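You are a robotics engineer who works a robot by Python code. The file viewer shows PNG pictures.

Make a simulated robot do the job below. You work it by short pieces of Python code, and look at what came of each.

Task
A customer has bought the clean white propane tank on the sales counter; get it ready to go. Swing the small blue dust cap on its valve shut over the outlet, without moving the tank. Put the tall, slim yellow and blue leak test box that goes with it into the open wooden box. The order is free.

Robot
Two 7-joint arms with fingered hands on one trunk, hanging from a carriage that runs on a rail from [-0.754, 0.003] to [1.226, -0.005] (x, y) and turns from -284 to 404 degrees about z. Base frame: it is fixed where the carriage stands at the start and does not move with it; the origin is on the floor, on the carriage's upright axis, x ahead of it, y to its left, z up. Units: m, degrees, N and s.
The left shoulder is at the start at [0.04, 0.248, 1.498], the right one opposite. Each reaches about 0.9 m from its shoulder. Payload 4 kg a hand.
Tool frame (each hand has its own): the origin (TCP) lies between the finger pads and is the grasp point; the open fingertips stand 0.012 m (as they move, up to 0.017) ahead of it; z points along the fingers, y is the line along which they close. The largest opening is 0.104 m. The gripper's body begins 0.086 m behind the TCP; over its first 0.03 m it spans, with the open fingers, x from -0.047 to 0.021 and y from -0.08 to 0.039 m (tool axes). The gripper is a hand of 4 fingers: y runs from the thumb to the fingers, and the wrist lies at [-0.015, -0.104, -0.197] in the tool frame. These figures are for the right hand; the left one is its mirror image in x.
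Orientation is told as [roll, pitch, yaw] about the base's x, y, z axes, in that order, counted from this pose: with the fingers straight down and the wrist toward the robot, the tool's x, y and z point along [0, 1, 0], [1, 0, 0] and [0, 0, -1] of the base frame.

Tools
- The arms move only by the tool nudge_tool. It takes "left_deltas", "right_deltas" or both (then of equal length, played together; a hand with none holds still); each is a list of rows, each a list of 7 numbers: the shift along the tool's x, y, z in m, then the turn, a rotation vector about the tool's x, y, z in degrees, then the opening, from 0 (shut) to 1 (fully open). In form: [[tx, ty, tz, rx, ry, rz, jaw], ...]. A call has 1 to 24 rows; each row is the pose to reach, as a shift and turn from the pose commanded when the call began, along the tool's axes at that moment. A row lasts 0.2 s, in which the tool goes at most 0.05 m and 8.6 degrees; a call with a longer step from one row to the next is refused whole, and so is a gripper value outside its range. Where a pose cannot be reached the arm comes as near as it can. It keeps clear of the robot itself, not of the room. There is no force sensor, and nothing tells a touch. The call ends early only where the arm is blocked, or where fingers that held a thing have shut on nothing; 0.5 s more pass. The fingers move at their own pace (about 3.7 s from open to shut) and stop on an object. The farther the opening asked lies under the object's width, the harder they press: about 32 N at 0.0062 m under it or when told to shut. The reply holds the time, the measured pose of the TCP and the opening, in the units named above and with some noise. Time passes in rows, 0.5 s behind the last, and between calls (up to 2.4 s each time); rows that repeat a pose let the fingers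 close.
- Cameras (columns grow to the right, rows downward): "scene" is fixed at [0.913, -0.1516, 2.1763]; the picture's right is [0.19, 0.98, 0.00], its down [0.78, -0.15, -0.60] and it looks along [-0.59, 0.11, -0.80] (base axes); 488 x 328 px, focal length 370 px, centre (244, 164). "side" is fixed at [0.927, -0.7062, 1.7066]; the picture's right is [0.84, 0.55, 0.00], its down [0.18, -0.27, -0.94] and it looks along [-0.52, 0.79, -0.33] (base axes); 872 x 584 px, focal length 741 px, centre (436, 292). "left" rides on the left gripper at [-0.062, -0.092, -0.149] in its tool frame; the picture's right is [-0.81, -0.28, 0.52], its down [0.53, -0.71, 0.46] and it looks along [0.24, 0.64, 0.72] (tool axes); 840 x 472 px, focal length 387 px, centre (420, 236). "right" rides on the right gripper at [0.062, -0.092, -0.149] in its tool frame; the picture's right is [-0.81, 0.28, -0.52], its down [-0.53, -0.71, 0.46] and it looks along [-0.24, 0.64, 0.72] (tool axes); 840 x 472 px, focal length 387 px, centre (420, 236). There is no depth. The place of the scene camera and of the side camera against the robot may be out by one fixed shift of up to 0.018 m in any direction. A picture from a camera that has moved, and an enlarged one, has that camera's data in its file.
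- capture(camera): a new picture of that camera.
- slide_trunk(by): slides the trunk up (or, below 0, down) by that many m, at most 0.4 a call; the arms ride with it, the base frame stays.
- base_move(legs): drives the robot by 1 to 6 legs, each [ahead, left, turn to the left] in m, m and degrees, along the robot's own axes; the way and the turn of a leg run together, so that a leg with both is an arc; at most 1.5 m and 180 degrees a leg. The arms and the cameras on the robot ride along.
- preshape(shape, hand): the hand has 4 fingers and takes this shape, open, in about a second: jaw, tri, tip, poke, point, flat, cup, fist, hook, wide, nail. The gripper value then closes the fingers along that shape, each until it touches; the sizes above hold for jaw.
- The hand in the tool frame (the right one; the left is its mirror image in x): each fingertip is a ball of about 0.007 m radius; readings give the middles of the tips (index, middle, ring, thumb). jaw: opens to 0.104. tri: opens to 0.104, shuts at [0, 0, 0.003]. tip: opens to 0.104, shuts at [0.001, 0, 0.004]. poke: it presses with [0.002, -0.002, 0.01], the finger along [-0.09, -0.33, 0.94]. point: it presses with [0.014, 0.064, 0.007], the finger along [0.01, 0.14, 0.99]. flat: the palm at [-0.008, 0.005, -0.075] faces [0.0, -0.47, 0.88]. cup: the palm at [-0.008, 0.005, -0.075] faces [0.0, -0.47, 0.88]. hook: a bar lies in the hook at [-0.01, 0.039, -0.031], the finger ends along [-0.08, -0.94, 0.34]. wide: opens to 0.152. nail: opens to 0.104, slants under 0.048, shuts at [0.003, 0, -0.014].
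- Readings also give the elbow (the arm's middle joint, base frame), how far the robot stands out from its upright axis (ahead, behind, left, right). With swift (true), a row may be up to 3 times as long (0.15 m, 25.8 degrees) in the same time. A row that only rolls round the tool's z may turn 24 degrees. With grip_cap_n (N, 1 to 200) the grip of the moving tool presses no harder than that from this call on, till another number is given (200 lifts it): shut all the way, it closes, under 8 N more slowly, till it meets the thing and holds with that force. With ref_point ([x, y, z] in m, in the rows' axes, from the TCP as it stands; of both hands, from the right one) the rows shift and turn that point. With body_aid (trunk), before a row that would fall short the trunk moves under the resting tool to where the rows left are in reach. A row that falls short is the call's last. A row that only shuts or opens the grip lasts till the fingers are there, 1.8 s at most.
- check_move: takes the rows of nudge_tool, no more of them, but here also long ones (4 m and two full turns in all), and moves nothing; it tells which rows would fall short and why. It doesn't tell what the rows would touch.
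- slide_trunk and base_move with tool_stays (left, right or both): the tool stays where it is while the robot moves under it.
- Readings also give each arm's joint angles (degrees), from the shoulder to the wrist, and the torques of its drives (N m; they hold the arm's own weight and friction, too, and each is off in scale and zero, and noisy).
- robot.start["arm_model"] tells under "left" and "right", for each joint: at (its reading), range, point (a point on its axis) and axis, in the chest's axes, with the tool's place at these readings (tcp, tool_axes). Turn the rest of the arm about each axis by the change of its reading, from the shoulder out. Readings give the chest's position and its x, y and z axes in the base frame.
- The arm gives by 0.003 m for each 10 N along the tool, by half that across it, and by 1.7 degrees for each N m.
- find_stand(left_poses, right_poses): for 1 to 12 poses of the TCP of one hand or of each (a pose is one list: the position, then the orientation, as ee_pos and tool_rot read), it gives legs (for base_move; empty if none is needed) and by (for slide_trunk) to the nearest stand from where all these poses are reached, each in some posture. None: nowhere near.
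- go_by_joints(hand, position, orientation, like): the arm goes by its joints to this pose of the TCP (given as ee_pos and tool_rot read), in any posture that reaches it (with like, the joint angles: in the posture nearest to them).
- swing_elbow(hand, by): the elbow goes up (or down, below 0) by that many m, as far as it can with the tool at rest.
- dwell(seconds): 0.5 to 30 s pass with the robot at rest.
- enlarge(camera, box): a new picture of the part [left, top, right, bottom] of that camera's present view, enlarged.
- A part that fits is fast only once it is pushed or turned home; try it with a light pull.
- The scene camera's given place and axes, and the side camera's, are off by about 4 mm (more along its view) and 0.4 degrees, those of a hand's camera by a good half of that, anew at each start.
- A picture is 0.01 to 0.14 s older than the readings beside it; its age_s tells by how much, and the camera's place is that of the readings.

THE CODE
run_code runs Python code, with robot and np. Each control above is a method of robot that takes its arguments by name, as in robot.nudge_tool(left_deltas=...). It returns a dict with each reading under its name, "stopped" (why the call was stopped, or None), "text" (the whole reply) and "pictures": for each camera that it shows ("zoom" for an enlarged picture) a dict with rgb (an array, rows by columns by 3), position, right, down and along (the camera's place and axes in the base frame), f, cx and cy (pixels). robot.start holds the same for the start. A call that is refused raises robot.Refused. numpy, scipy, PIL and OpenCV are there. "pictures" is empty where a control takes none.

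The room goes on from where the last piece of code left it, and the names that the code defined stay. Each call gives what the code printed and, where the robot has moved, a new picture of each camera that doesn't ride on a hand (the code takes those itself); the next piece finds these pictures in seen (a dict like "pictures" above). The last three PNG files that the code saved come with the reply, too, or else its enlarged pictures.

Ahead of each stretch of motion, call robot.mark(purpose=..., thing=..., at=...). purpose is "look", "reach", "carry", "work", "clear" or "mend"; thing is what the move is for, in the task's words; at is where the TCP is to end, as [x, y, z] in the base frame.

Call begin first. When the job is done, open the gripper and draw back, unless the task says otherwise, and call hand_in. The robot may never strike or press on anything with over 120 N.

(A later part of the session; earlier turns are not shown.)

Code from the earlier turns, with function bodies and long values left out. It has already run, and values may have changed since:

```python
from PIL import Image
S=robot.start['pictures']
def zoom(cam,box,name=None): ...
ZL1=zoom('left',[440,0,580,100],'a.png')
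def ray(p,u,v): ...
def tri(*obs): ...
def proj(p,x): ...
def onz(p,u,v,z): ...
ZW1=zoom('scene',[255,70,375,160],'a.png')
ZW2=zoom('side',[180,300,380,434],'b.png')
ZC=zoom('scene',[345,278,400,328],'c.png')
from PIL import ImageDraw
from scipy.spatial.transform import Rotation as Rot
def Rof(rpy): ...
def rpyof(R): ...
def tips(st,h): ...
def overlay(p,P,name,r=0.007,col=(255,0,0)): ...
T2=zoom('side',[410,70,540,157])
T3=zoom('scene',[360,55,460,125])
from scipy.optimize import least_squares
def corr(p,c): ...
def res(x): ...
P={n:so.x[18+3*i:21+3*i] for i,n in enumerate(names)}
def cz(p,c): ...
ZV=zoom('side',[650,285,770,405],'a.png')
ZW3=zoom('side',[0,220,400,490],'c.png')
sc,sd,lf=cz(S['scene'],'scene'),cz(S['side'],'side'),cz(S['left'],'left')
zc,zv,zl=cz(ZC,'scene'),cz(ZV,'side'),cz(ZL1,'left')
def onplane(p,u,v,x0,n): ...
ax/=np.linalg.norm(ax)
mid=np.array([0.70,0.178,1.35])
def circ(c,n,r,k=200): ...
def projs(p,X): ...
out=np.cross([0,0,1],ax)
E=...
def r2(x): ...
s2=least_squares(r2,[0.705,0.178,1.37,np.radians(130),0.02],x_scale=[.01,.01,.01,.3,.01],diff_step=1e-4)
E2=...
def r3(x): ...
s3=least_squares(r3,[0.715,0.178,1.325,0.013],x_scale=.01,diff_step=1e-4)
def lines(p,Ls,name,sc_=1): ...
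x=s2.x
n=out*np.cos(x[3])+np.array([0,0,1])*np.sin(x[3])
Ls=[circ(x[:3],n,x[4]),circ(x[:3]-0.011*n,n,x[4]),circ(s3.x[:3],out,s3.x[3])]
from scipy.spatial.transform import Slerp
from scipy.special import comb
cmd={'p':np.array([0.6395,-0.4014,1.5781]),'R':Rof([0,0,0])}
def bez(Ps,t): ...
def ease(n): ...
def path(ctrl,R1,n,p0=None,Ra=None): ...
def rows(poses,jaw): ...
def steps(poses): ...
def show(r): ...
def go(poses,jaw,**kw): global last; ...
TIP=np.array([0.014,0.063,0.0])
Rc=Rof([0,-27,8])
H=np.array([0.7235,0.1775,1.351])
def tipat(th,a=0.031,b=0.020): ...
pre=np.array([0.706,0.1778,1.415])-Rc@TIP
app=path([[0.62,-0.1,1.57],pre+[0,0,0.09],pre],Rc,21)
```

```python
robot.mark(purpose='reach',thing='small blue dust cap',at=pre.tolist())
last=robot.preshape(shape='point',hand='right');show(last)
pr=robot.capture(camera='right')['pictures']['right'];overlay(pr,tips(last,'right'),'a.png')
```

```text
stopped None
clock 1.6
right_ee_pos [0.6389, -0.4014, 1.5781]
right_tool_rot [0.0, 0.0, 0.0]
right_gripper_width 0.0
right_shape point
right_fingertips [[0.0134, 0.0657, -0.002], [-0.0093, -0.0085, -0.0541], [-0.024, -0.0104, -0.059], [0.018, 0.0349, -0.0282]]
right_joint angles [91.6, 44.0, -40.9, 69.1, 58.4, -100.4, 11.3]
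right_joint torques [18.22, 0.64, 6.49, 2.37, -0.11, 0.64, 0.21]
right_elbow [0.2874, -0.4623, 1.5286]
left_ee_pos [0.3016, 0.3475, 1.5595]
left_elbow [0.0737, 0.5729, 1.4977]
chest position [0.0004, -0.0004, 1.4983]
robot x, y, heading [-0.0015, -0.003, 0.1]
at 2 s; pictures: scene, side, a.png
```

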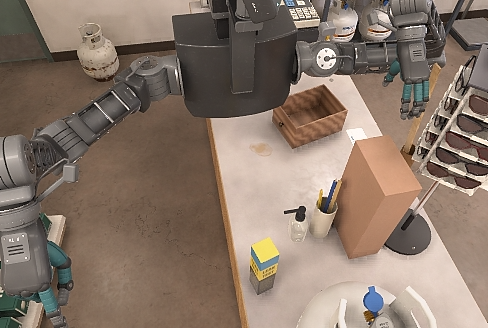

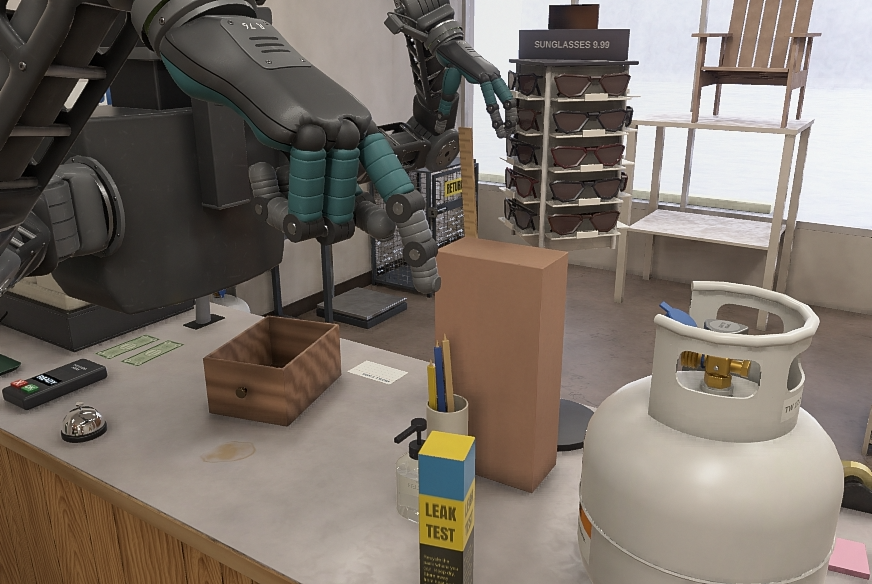

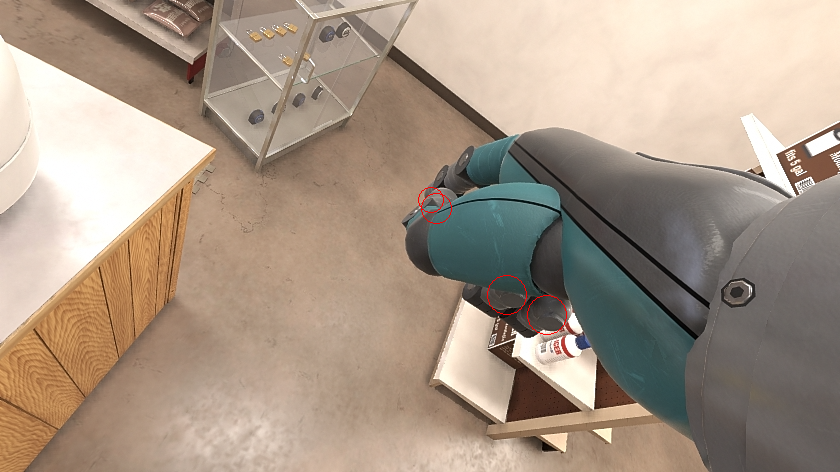

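```python
TIP=np.array([0.0135,0.0655,-0.002]);Rc=Rof([0,-22,8])
pre=np.array([0.704,0.1778,1.412])-Rc@TIP
app=path([[0.63,-0.1,1.57],pre+[0,0,0.09],pre],Rc,23)
print(steps(app))
robot.mark(purpose='reach',thing='small blue dust cap',at=pre.tolist())
go(app,1)
def look():
    global a_,b_,c_
    a_=cz(zoom('side',[600,250,810,390]),'side');overlay(a_,tips(last,'right')[[0,3]],'a.png')
    b_=cz(zoom('scene',[330,265,424,328]),'scene');overlay(b_,tips(last,'right')[[0,3]],'b.png')
    c_=zoom('right',[270,100,560,280]);overlay(c_,tips(last,'right')[[0,3]],'c.png')
look();print(tips(last,'right'))
```

```text
(np.float64(0.047124598364924865), np.float64(1.5246399046375636))
stopped None
clock 6.6
right_ee_pos [0.6474, 0.1564, 1.3859]
right_tool_rot [0.3, -22.0, 7.9]
right_gripper_width 0.0962
right_shape point
right_fingertips [[0.014, 0.062, 0.0], [-0.0094, -0.0067, -0.0565], [-0.0249, -0.0085, -0.0626], [0.0182, 0.0309, -0.027]]
right_joint angles [86.2, -0.9, -80.7, 75.4, 29.0, -75.3, 71.2]
right_joint torques [18.8, 0.64, 8.61, 2.05, -0.92, 0.26, 0.17]
right_elbow [0.3648, -0.2148, 1.4832]
left_ee_pos [0.3016, 0.3475, 1.5594]
left_elbow [0.075, 0.5737, 1.4988]
chest position [0.0011, -0.0004, 1.5]
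robot x, y, heading [-0.0015, -0.003, 0.1]
cmd [0.6465 0.1561 1.3856] [ -0. -22.   8.]

[[0.7024 0.1782 1.4092]
 [0.6216 0.143  1.4357]
 [0.6199 0.1271 1.4406]
 [0.6632 0.1768 1.4226]]
at 7 s; pictures: scene, side, a.png, b.png, c.png
```

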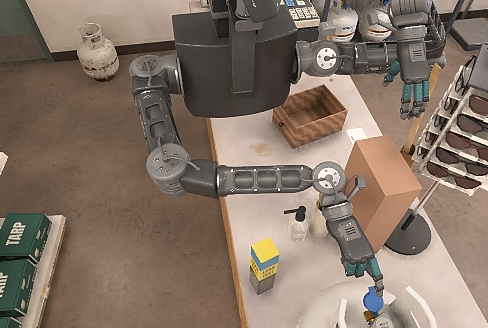

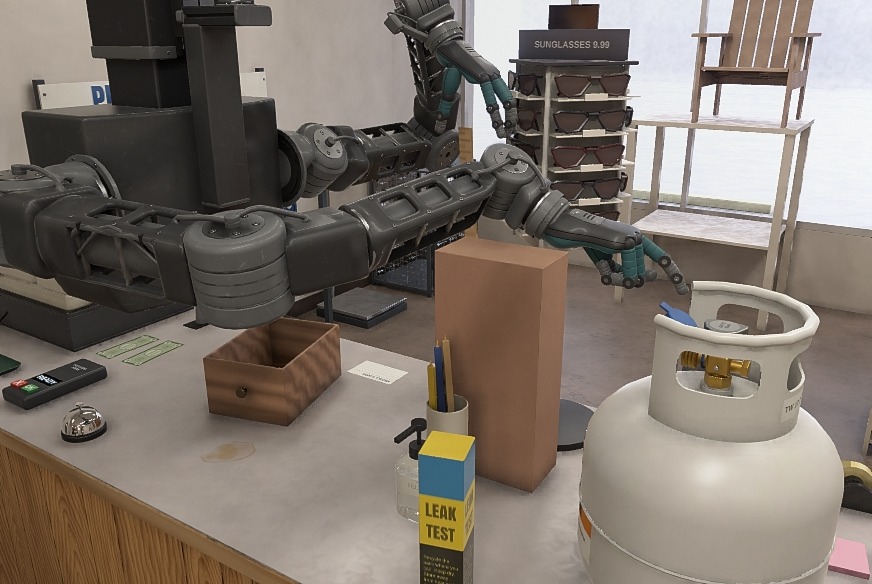

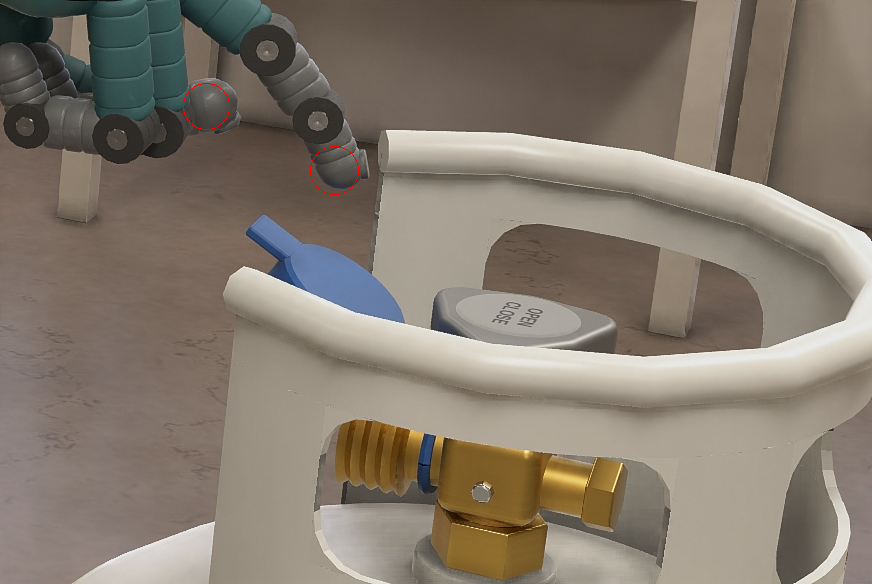

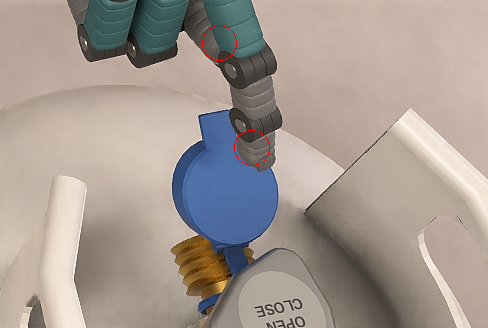

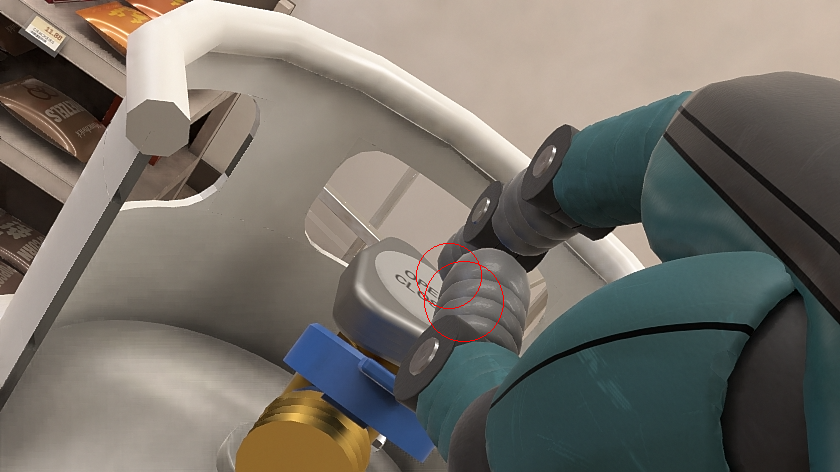

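```python
c2=zoom('right',[310,190,470,310]);lines(c2,Ls+[np.array([H-0.006*ax,H+0.006*ax])],'a.png')
print(onplane(c_,157,127,P['col+'],ax),P['col+'])
l2=cz(zoom('left',[440,0,580,100]),'left');lines(l2,Ls,'b.png')
```

```text
[0.7096 0.2488 1.3926] [0.6995 0.249  1.3942]
at 7 s; pictures: a.png, b.png
```

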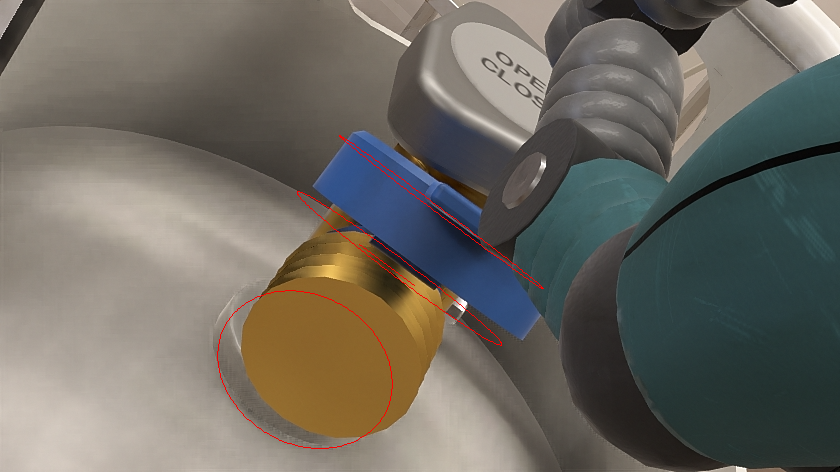

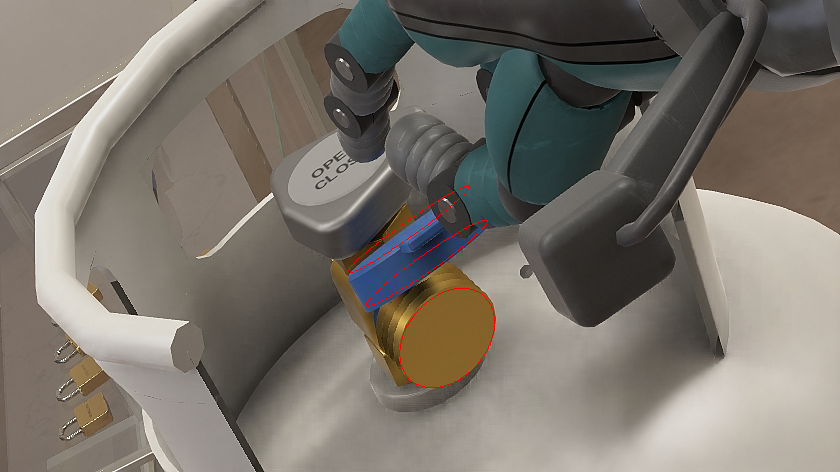

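```python
TIP=np.array([0.014,0.062,0.0]);H=np.array([0.7235,0.177,1.351])
p_now=cmd['p']+Rc@TIP;c0=tipat(119,0.033,0.021)
way=[p_now+(c0-p_now)*s for s in (0.2,0.55,0.82,1)]
ths=[110,100,90,80,70,60,50,40,31,23,16,10,5,2,0]
way+=[tipat(t,0.030+0.003*t/119,0.021) for t in ths]
print(np.array(way))
sw=[(w-Rc@TIP,Rc) for w in way]
robot.mark(purpose='work',thing='small blue dust cap',at=sw[-1][0].tolist())
go(sw,1);look();print(tips(last,'right'))
```

```text
[[0.7021 0.1778 1.4041]
 [0.7033 0.1776 1.3959]
 [0.7042 0.1774 1.3896]
 [0.7048 0.1773 1.3854]
 [0.6999 0.1774 1.3819]
 [0.6951 0.1775 1.3773]
 [0.6912 0.1775 1.372 ]
 [0.6883 0.1776 1.3661]
 [0.6865 0.1776 1.3599]
 [0.6857 0.1776 1.3534]
 [0.6861 0.1776 1.347 ]
 [0.6875 0.1776 1.3407]
 [0.6897 0.1775 1.3354]
 [0.6922 0.1775 1.3311]
 [0.6949 0.1775 1.3276]
 [0.6976 0.1774 1.3249]
 [0.7    0.1774 1.3228]
 [0.7015 0.1774 1.3217]
 [0.7025 0.1773 1.321 ]]
stopped None
clock 10.8
right_ee_pos [0.6474, 0.1554, 1.2991]
right_tool_rot [0.2, -22.0, 7.9]
right_gripper_width 0.0962
right_shape point
right_fingertips [[0.0144, 0.0605, 0.0012], [-0.0094, -0.0067, -0.0565], [-0.0249, -0.0085, -0.0626], [0.0182, 0.0309, -0.027]]
right_joint angles [79.3, -0.5, -85.9, 74.8, 22.2, -70.7, 76.7]
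right_joint torques [18.75, -0.25, 8.6, 1.65, -0.99, 0.14, 0.06]
right_elbow [0.3592, -0.2161, 1.44]
left_ee_pos [0.3015, 0.3476, 1.5595]
left_elbow [0.0753, 0.571, 1.4975]
chest position [0.0, -0.0003, 1.4991]
robot x, y, heading [-0.0015, -0.003, 0.1]
cmd [0.6475 0.1555 1.2978] [  0. -22.   8.]

[[0.7014 0.1774 1.3207]
 [0.6216 0.1421 1.3489]
 [0.6199 0.1262 1.3539]
 [0.6632 0.1759 1.3358]]
at 11 s; pictures: scene, side, a.png, b.png, c.png
```

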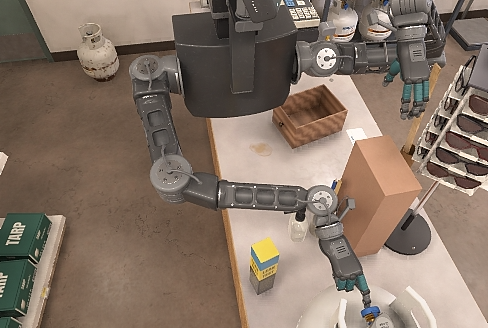

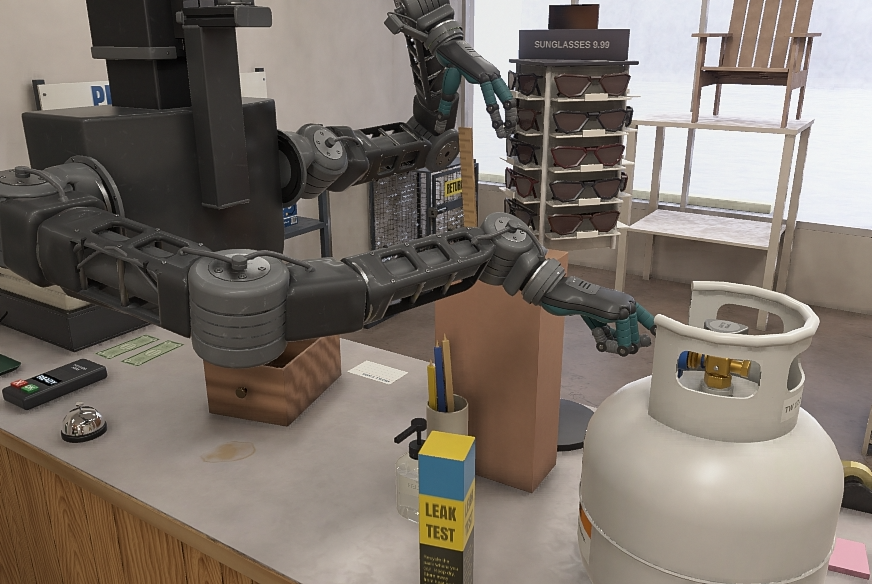

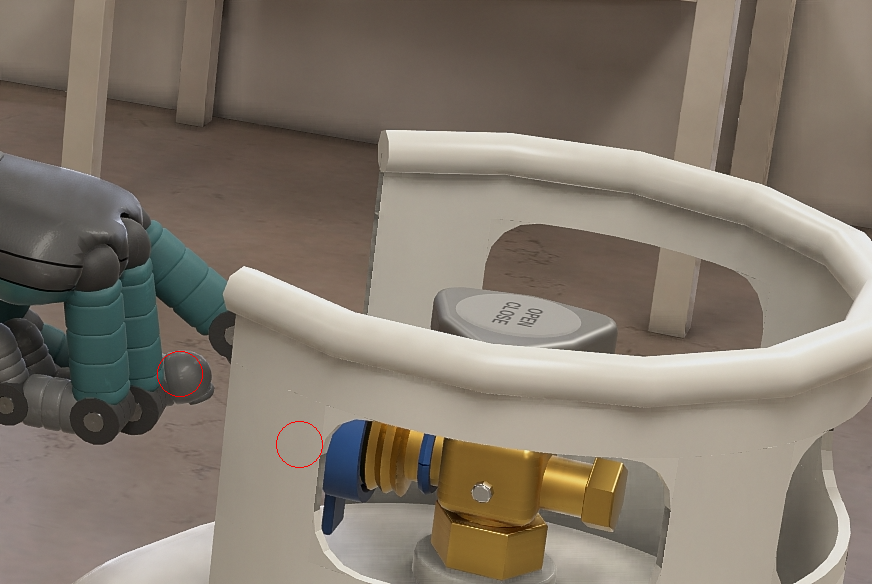

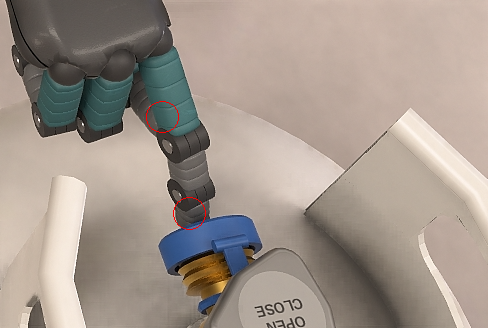

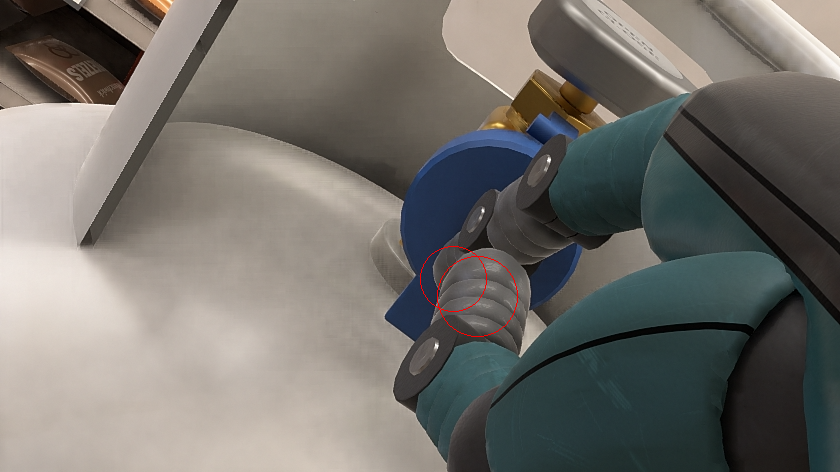

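```python
def capmodel(th,H=H):
    t=np.radians(th);u=out*np.sin(t)+np.array([0,0,-np.cos(t)]);n=out*np.cos(t)+np.array([0,0,np.sin(t)])
    c=H+0.0232*u+0.0135*n
    return [circ(c,n,0.0203),circ(c-0.011*n,n,0.0203),np.array([c+0.02*u-0.0058*ax,c+0.0325*u-0.0058*ax,c+0.0325*u+0.0058*ax,c+0.02*u+0.0058*ax])]
v1=cz(zoom('side',[660,335,735,385]),'side');Image.fromarray(v1['rgb']).save('a.png');lines(v1,capmodel(0),'b.png')
v2=cz(zoom('scene',[350,295,399,328]),'scene');lines(v2,capmodel(0),'c.png',2)
```

```text
at 11 s; pictures: a.png, b.png, c.png
```

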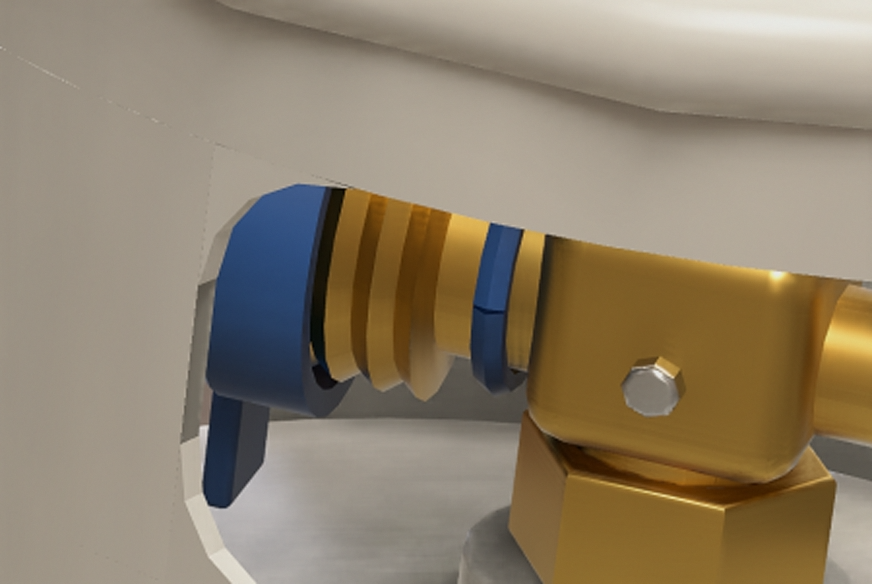

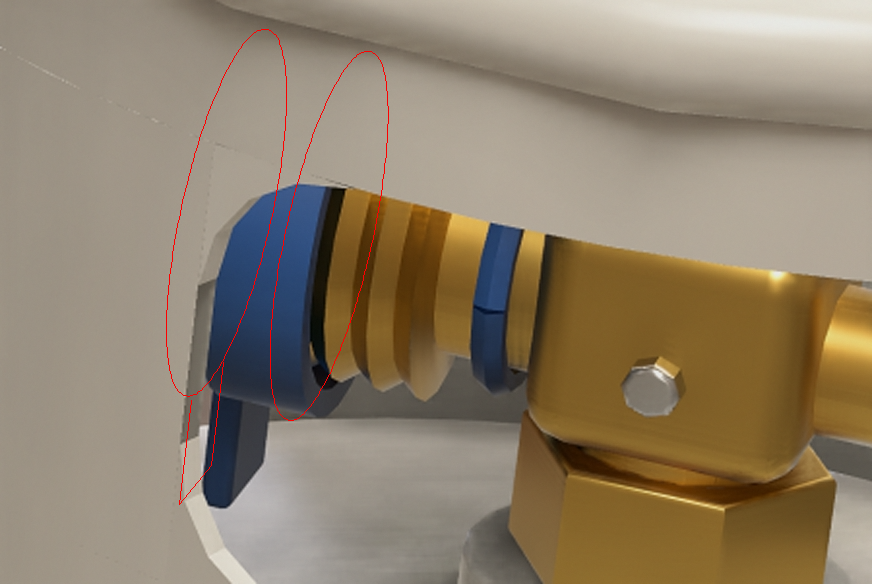

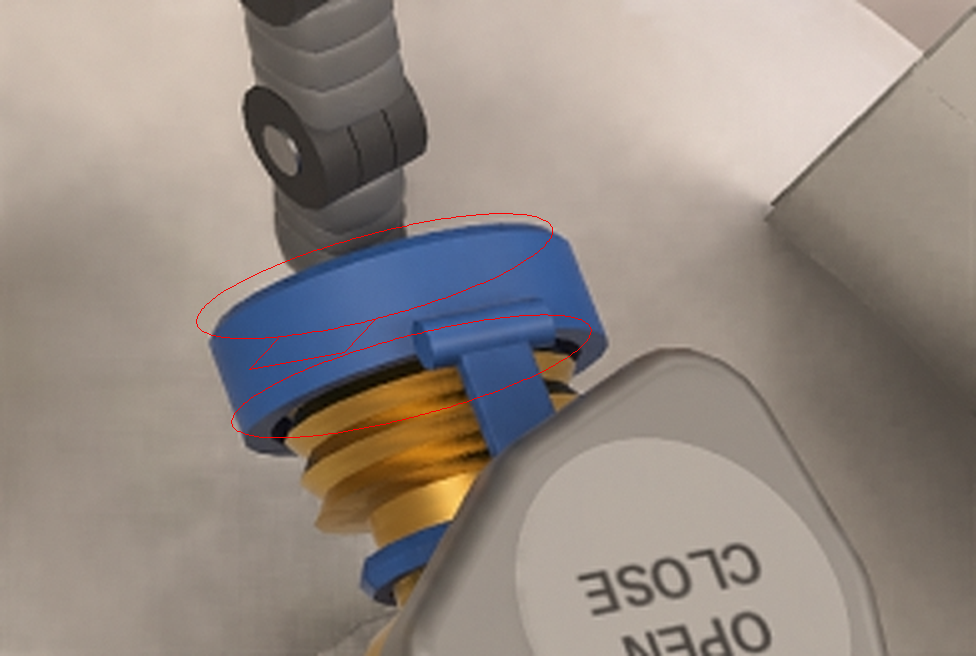

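```python
print(v1['position'],zv['position'],v2['position'],zc['position'])
Rg=Rof([0,0,16.8])
bc=np.mean([P[k] for k in 'ABCD'],axis=0);print(bc)
g=bc+0.006*Rg[:,0]+[-0.001,0,-0.028]
above=g+[0,0,0.085]
p0=cmd['p']
tr_=path([p0+[-0.10,-0.005,0.02],above+[0.02,0.02,0.06],above],Rg,14)
print(steps(tr_),np.array([p for p,R in tr_]))
robot.mark(purpose='reach',thing='yellow and blue leak test box',at=above.tolist())
go(tr_,1)
last=robot.preshape(shape='jaw',hand='right');show(last)
pr=robot.capture(camera='right')['pictures']['right']
top=np.array([P[k] for k in 'ABCDA']);bot=top.copy();bot[:,2]=0.941
lines(pr,[top,bot],'a.png')
v1=cz(zoom('side',[650,285,770,405],'b.png'),'side')
v3=cz(zoom('side',[320,320,560,480]),'side');overlay(v3,tips(last,'right'),'c.png')
```

```text
[ 0.9201 -0.7055  1.7082] [ 0.9201 -0.7055  1.7082] [ 0.8996 -0.1496  2.1789] [ 0.8996 -0.1496  2.1789]
[ 0.4781 -0.0015  1.2103]
(np.float64(0.028965659610816135), np.float64(2.5193068381296038)) [[0.6432 0.1552 1.2986]
 [0.6313 0.1536 1.301 ]
 [0.6141 0.149  1.3043]
 [0.5936 0.14   1.308 ]
 [0.5719 0.1258 1.3111]
 [0.5507 0.1071 1.3129]
 [0.5315 0.0855 1.3125]
 [0.5149 0.0633 1.3094]
 [0.5015 0.0432 1.3035]
 [0.4912 0.0269 1.2953]
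 [0.4839 0.0154 1.2858]
 [0.479  0.0085 1.2767]
 [0.4763 0.0052 1.2699]
 [0.4754 0.0042 1.2673]]
stopped None
clock 14.1
right_ee_pos [0.4764, 0.0033, 1.2683]
right_tool_rot [0.2, -0.1, 16.8]
right_gripper_width 0.0962
right_shape point
right_fingertips [[0.0145, 0.0622, -0.0001], [-0.0094, -0.0067, -0.0565], [-0.0249, -0.0085, -0.0626], [0.0182, 0.0309, -0.027]]
right_joint angles [75.7, 30.8, -81.5, 118.3, 45.1, -83.1, 69.3]
right_joint torques [15.76, 0.13, 9.21, 1.38, -0.79, 0.31, 0.04]
right_elbow [0.3254, -0.3866, 1.4281]
left_ee_pos [0.3016, 0.3476, 1.5595]
left_elbow [0.072, 0.572, 1.5005]
chest position [-0.0004, 0.0002, 1.4967]
robot x, y, heading [-0.0015, -0.003, 0.1]
cmd [0.4754 0.0042 1.2673] [ 0.   0.  16.8]

stopped None
clock 15.0
right_ee_pos [0.4765, 0.0034, 1.2681]
right_tool_rot [0.2, -0.1, 16.8]
right_gripper_width 0.0919
right_shape jaw
right_fingertips [[0.0057, 0.0578, 0.0033], [-0.0111, 0.051, 0.0037], [-0.0266, 0.0506, 0.0029], [0.0009, -0.0565, 0.0015]]
right_joint angles [75.7, 30.8, -81.5, 118.3, 45.1, -83.1, 69.3]
right_joint torques [16.26, -0.12, 9.07, 1.88, -0.76, 0.21, 0.14]
right_elbow [0.3254, -0.3866, 1.4281]
left_ee_pos [0.3016, 0.3475, 1.5595]
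left_elbow [0.072, 0.572, 1.5005]
chest position [-0.0004, 0.0002, 1.4967]
robot x, y, heading [-0.0015, -0.003, 0.1]
at 16 s; pictures: scene, side, a.png, b.png, c.png
```

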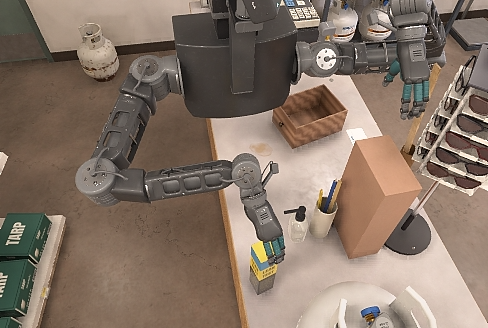

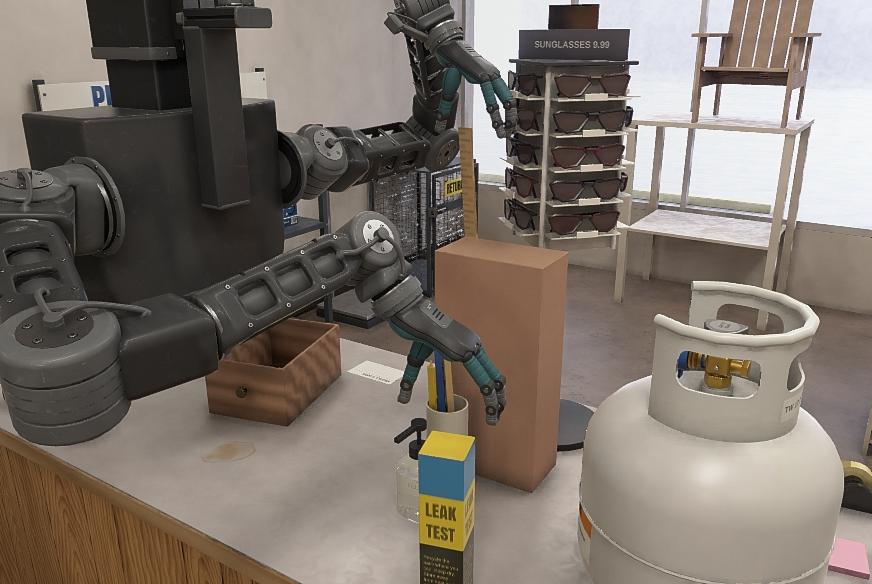

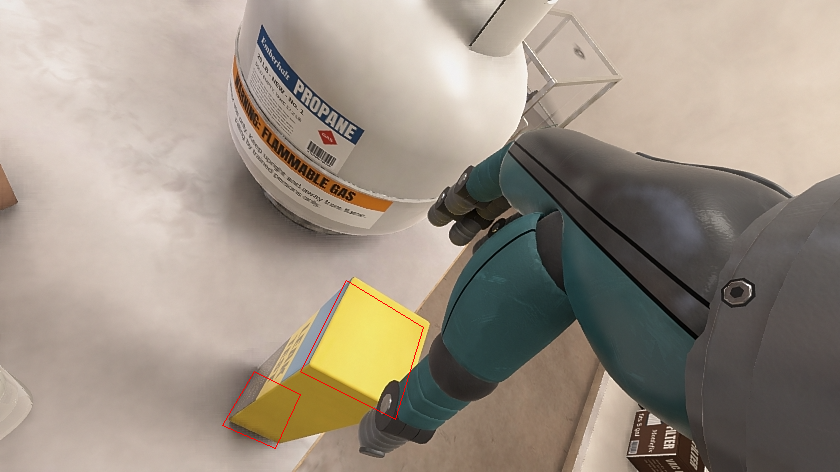

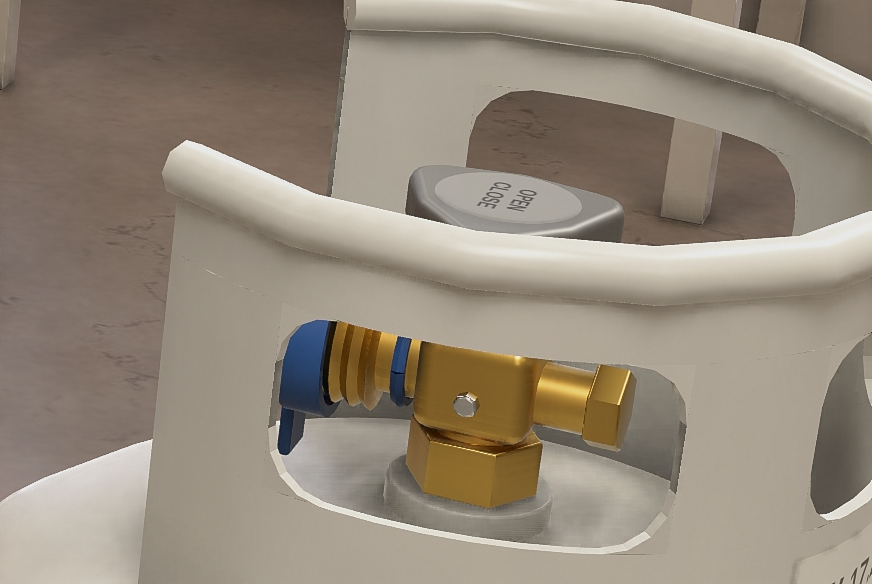

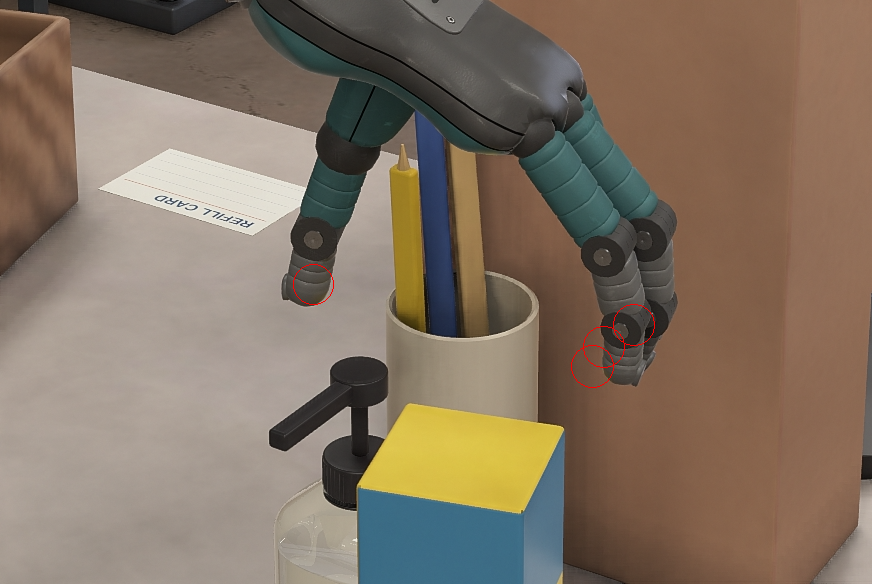

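```python
g=bc+0.005*Rg[:,0]+[-0.001,0,-0.030]
dn=path([g],Rg,7)
robot.mark(purpose='reach',thing='yellow and blue leak test box',at=g.tolist())
go(dn+[dn[-1]],list(np.linspace(0.97,0.78,7))+[0],grip_cap_n=16)
v3=cz(zoom('side',[330,360,570,520]),'side');overlay(v3,tips(last,'right'),'c.png')
pr=robot.capture(camera='right')['pictures']['right'];lines(pr,[top,bot],'a.png')
```

```text
stopped None
clock 20.1
right_ee_pos [0.4751, 0.0047, 1.1815]
right_tool_rot [0.2, 0.0, 16.8]
right_gripper_width 0.0522
right_shape jaw
right_fingertips [[0.006, 0.0312, 0.0045], [-0.0121, 0.0305, 0.0045], [-0.0283, 0.0301, 0.0001], [0.0013, -0.0384, 0.0023]]
right_joint angles [68.5, 30.7, -88.1, 115.1, 34.6, -76.2, 71.9]
right_joint torques [15.88, -0.1, 8.56, 3.0, -0.6, 0.32, 0.16]
right_elbow [0.3177, -0.3876, 1.3904]
left_ee_pos [0.3016, 0.3475, 1.5595]
left_elbow [0.0723, 0.572, 1.4999]
chest position [0.0006, 0.001, 1.498]
robot x, y, heading [-0.0015, -0.003, 0.1]
cmd [0.4757 0.0033 1.1803] [ 0.   0.  16.8]
at 20 s; pictures: scene, side, c.png, a.png
```

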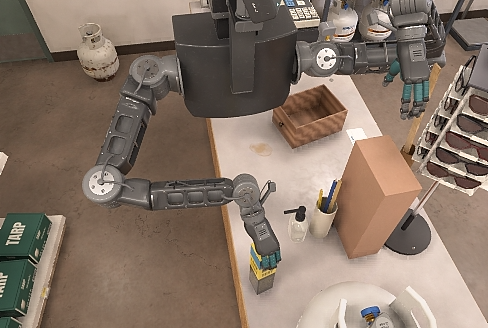

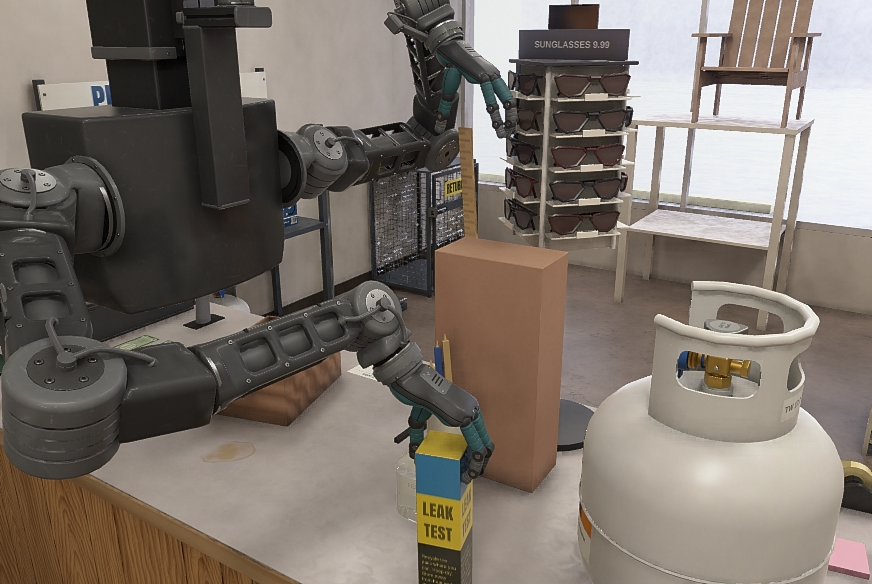

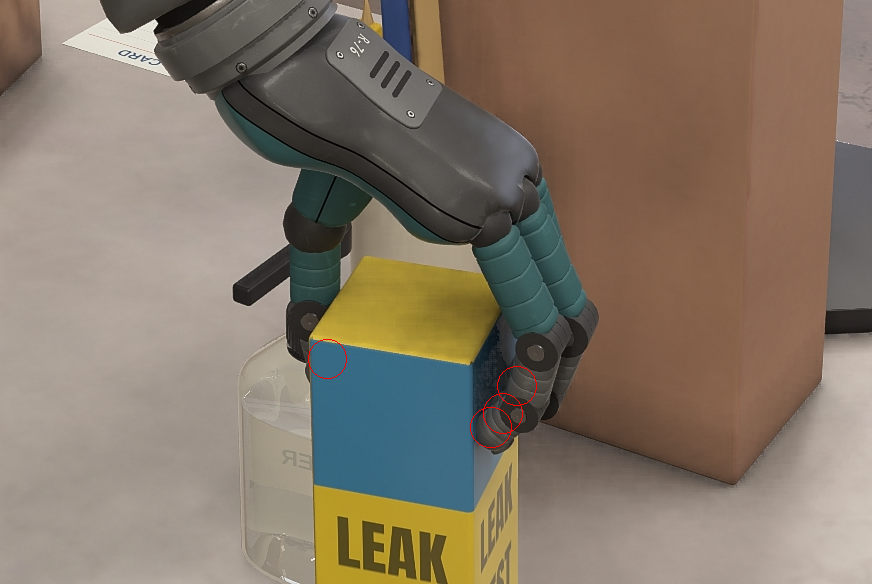

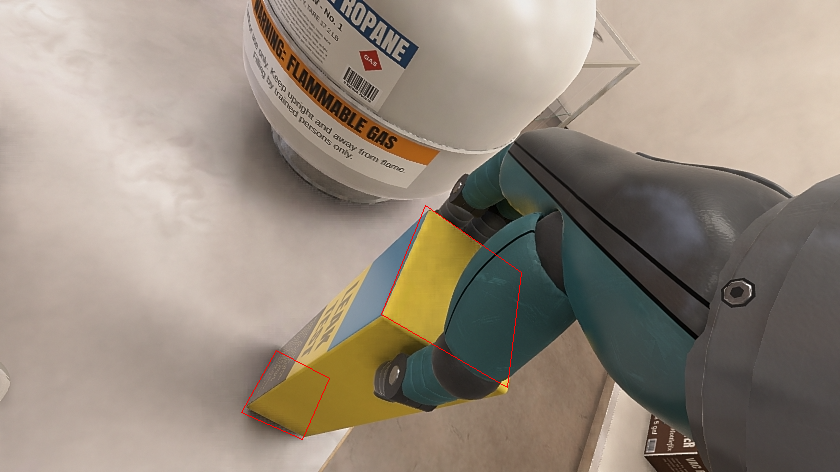

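```python
e1=cz(zoom('scene',[260,0,360,67],'a.png'),'scene')
e2=cz(zoom('side',[0,150,340,378]),'side')
for z in (1.1,1.2,1.25,1.3,1.35,1.4):print(z,proj(e1,[-0.694,0.567,z]),proj(e2,[-0.694,0.567,z]),proj(e1,[-0.83,0.6,z]))
Image.fromarray(e2['rgb']).save('b.png')
print('wall',onz(sc,100,57,0),onz(sc,60,61,0),'shelf leg',onz(sd,329,308,0),onz(sc,325,60,0))
print('trunk bottom',tri((sc,588/3,348/3),(sd,122,312)))
wl=onz(cz(ZW2,'side'),101,254,1.0715);print(wl)
WT=np.array([P['w_nr'],P['w_fr'],P['w_fl'],wl]);wc=WT.mean(0);print('wood centre',wc)
zw1=cz(ZW1,'scene');inner=onz(zw1,277,57,1.0715);print('inner corner',inner)
for z in (0.941,0.946,0.951,0.956,0.961):print(z,proj(zw1,[*inner[:2],z]),proj(cz(ZW2,'side'),[*inner[:2],z]))
e3=cz(zoom('scene',[280,78,360,132]),'scene');lines(e3,[np.array([inner,[*inner[:2],0.941]])+[0,0.000,0]],'c.png',2)
```

```text
1.1 [300.7803 145.9184] [505.1166 302.03  ] [290.8193  73.1841]
1.2 [318.0764  56.7156] [494.8738 211.7075] [306.9235 -15.0488]
1.25 [327.3036   9.127 ] [489.6252 165.4242] [315.4902 -61.9844]
1.3 [336.9523 -40.6348] [484.2889 118.368 ] [ 324.4298 -110.9632]
1.35 [347.0519 -92.7224] [478.8627  70.5193] [ 333.7672 -162.1214]
1.4 [ 357.6348 -147.3025] [473.3444  21.8579] [ 343.5296 -215.6079]
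wall [-2.2565 -0.9283  0.    ] [-2.2602 -1.2944  0.    ] shelf leg [-2.1717  2.744  -0.    ] [-1.8317  1.1723  0.    ]
trunk bottom (array([ 0.0452, -0.1407,  1.3442]), [0.0075, 0.0075])
[-0.2553  0.2103  1.0715]
wood centre [-0.1983  0.3603  1.0715]
inner corner [-0.31    0.4584  1.0715]
0.941 [259.367  133.9912] [411.3966 290.9058]
0.946 [260.0082 131.2087] [410.7354 282.7629]
0.951 [260.6524 128.4136] [410.0731 274.6051]
0.956 [261.2994 125.606 ] [409.4095 266.4324]
0.961 [261.9493 122.7858] [408.7446 258.2447]
at 20 s; pictures: a.png, b.png, c.png
```

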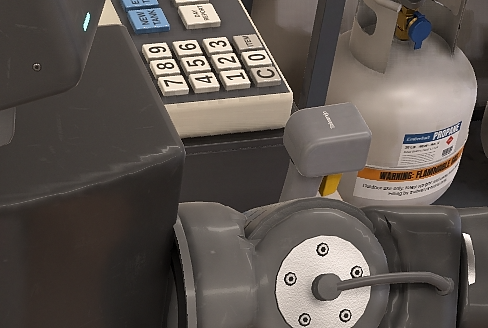

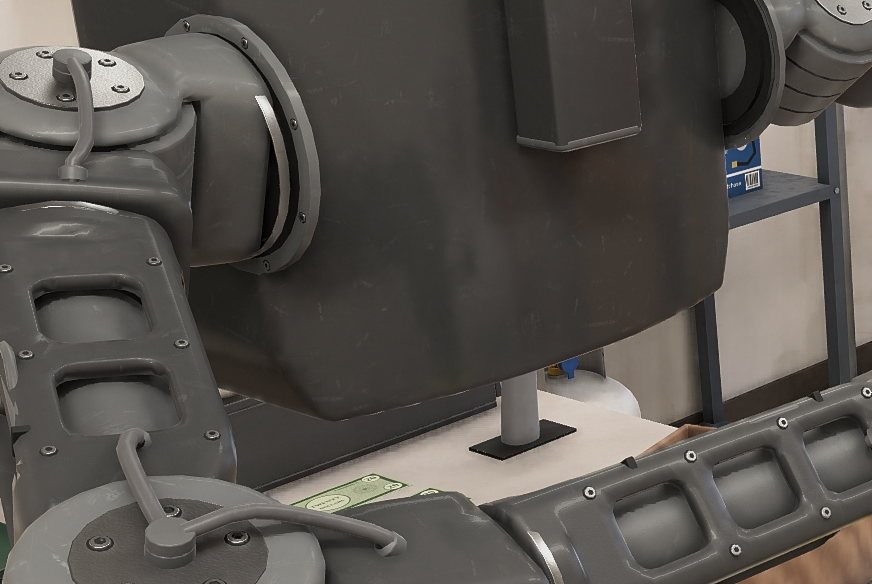

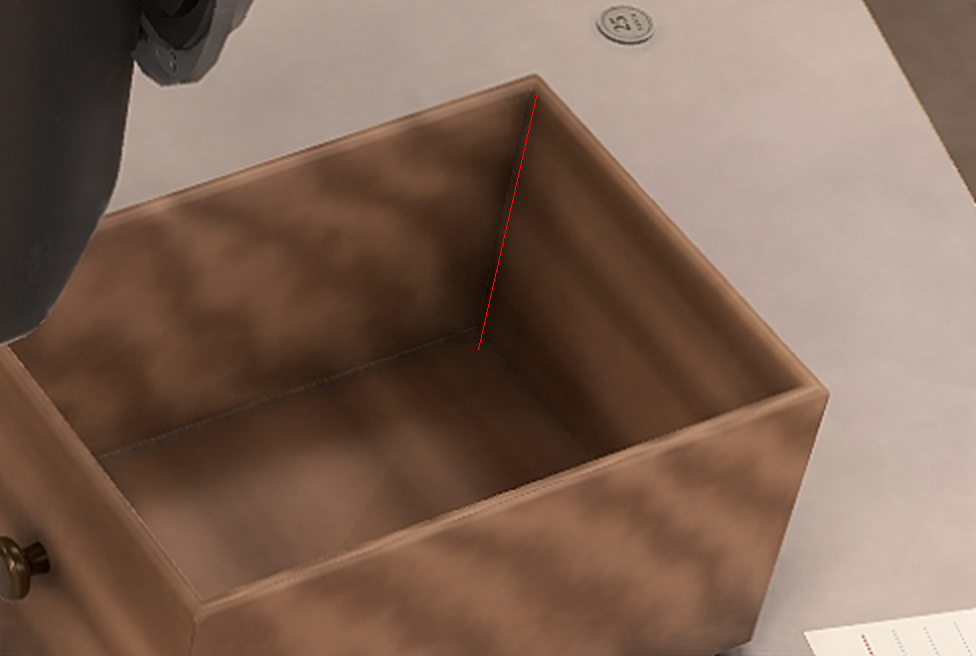

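```python
print(robot.check_move(right_deltas=rows([(g+[0,0,0.18],Rg),(np.array([0.40,0.135,1.36]),Rg),(np.array([0.40,0.135,1.185]),Rg)],0))['text'])
up=g+[0,0,0.18]
robot.mark(purpose='carry',thing='yellow and blue leak test box',at=up.tolist())
go(path([up],Rg,10),0)
v3=cz(zoom('side',[270,250,670,518]),'side');overlay(v3,tips(last,'right'),'c.png')
pr=robot.capture(camera='right')['pictures']['right'];lines(pr,[top+[0,0,.18],bot+[0,0,.18]],'a.png')
```

```text
every row is in reach
right fingertips at the last pose, as now bent (base frame): [[0.428, 0.15, 1.181], [0.433, 0.134, 1.181], [0.437, 0.117, 1.185], [0.363, 0.125, 1.182]]
stopped None
clock 22.6
right_ee_pos [0.4762, 0.0027, 1.3605]
right_tool_rot [0.2, 0.0, 16.8]
right_gripper_width 0.0514
right_shape jaw
right_fingertips [[0.0057, 0.0301, 0.0033], [-0.0118, 0.0302, 0.0043], [-0.0283, 0.0301, 0.0001], [0.0013, -0.0384, 0.0023]]
right_joint angles [83.9, 29.4, -74.4, 117.9, 56.4, -89.8, 67.0]
right_joint torques [17.19, 0.37, 10.54, 1.03, -0.87, 0.31, 0.09]
right_elbow [0.3369, -0.3816, 1.4755]
left_ee_pos [0.3015, 0.3475, 1.5594]
left_elbow [0.0723, 0.572, 1.4999]
chest position [0.0005, 0.001, 1.4978]
robot x, y, heading [-0.0015, -0.003, 0.1]
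cmd [0.4757 0.0033 1.3603] [ 0.   0.  16.8]
at 23 s; pictures: scene, side, c.png, a.png
```

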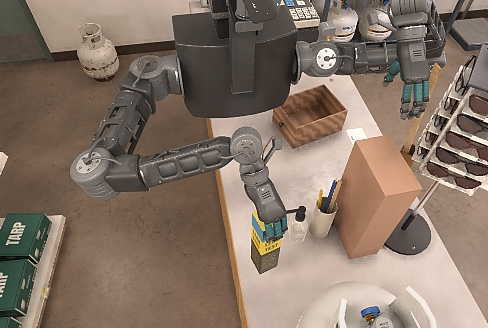

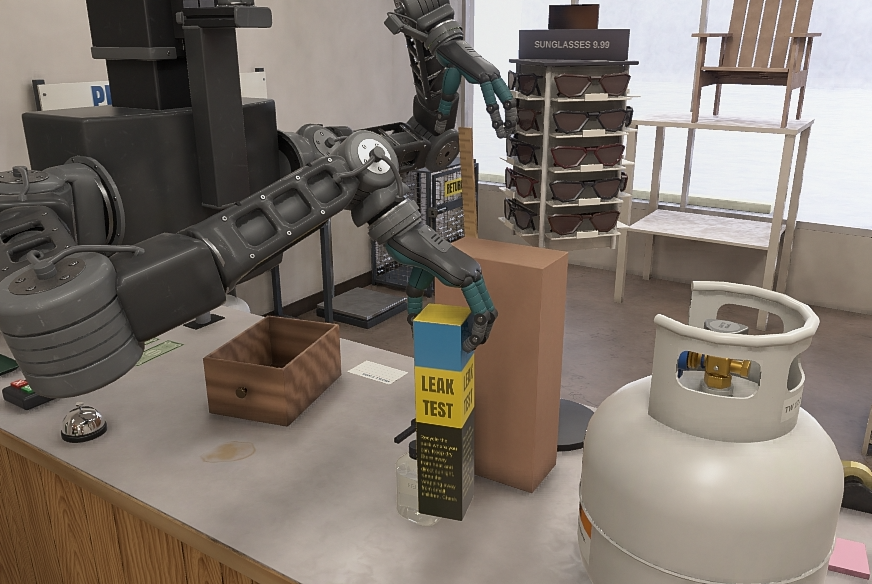

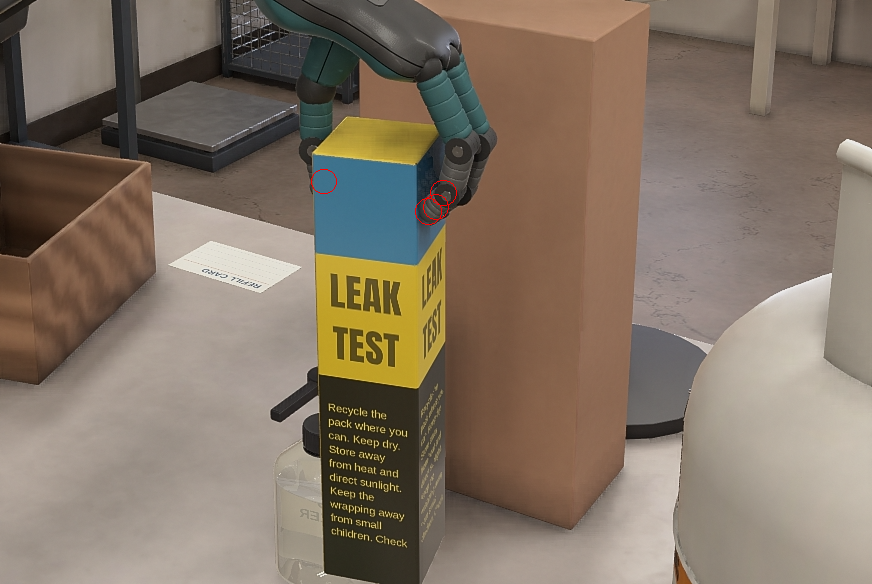

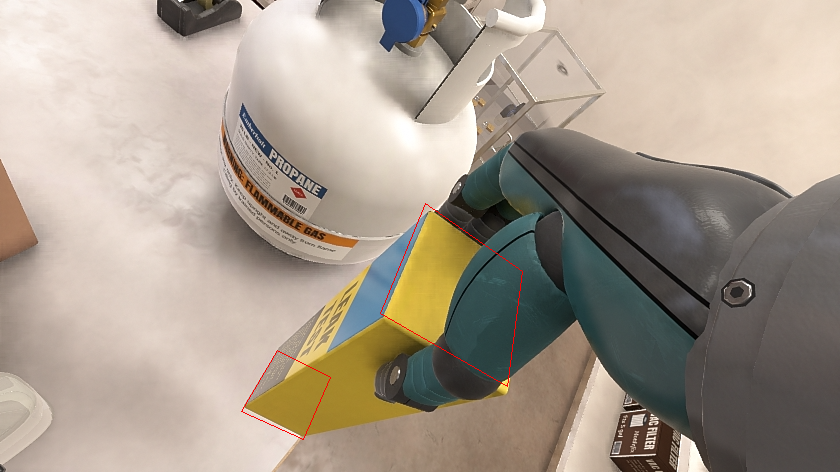

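```python
robot.mark(purpose='carry',thing='yellow and blue leak test box',at=[-0.06,0.31,1.36])
last=robot.base_move(legs=[[-0.42,0,0],[0,0,40]]);show(last);print(last['text'][:300])
pr=robot.capture(camera='right')['pictures']['right'];lines(pr,[np.r_[WT,WT[:1]]],'a.png')
pl=robot.capture(camera='left')['pictures']['left'];lines(pl,[np.r_[WT,WT[:1]]],'b.png')
v3=cz(zoom('side',[120,190,480,431]),'side');overlay(v3,tips(last,'right'),'c.png')
```

```text
stopped None
clock 26.9
right_ee_pos [-0.0565, 0.3137, 1.3598]
right_tool_rot [0.1, 0.0, 57.3]
right_gripper_width 0.0512
right_shape jaw
right_fingertips [[0.0057, 0.0301, 0.0033], [-0.0118, 0.0302, 0.0043], [-0.0283, 0.0301, 0.0001], [-0.0002, -0.0385, 0.0025]]
right_joint angles [83.9, 29.4, -74.5, 117.9, 56.3, -89.8, 67.0]
right_joint torques [17.14, 1.16, 9.95, 0.96, -1.01, 0.45, 0.17]
right_elbow [0.0868, -0.0689, 1.4737]
left_ee_pos [-0.414, 0.4616, 1.5589]
left_elbow [-0.7295, 0.4841, 1.4961]
chest position [-0.4159, 0.0017, 1.4979]
robot x, y, heading [-0.419, 0.0009, 40.5]
clock: 26.9
left_ee_pos: [-0.414, 0.4616, 1.5589]
left_tool_rot: [0.0, -0.1, 40.5]
left_gripper_width: 0.1038
left_shape: jaw
left_fingertips: [[-0.0058, 0.0583, 0.0033], [0.0111, 0.0589, 0.0043], [0.0277, 0.0601, -0.0002], [0.0006, -0.0592, 0.0023]]
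left_joint angles: [38.0, 84.1, 22.8, 133.9, -77.
at 27 s; pictures: scene, side, a.png, b.png, c.png
```

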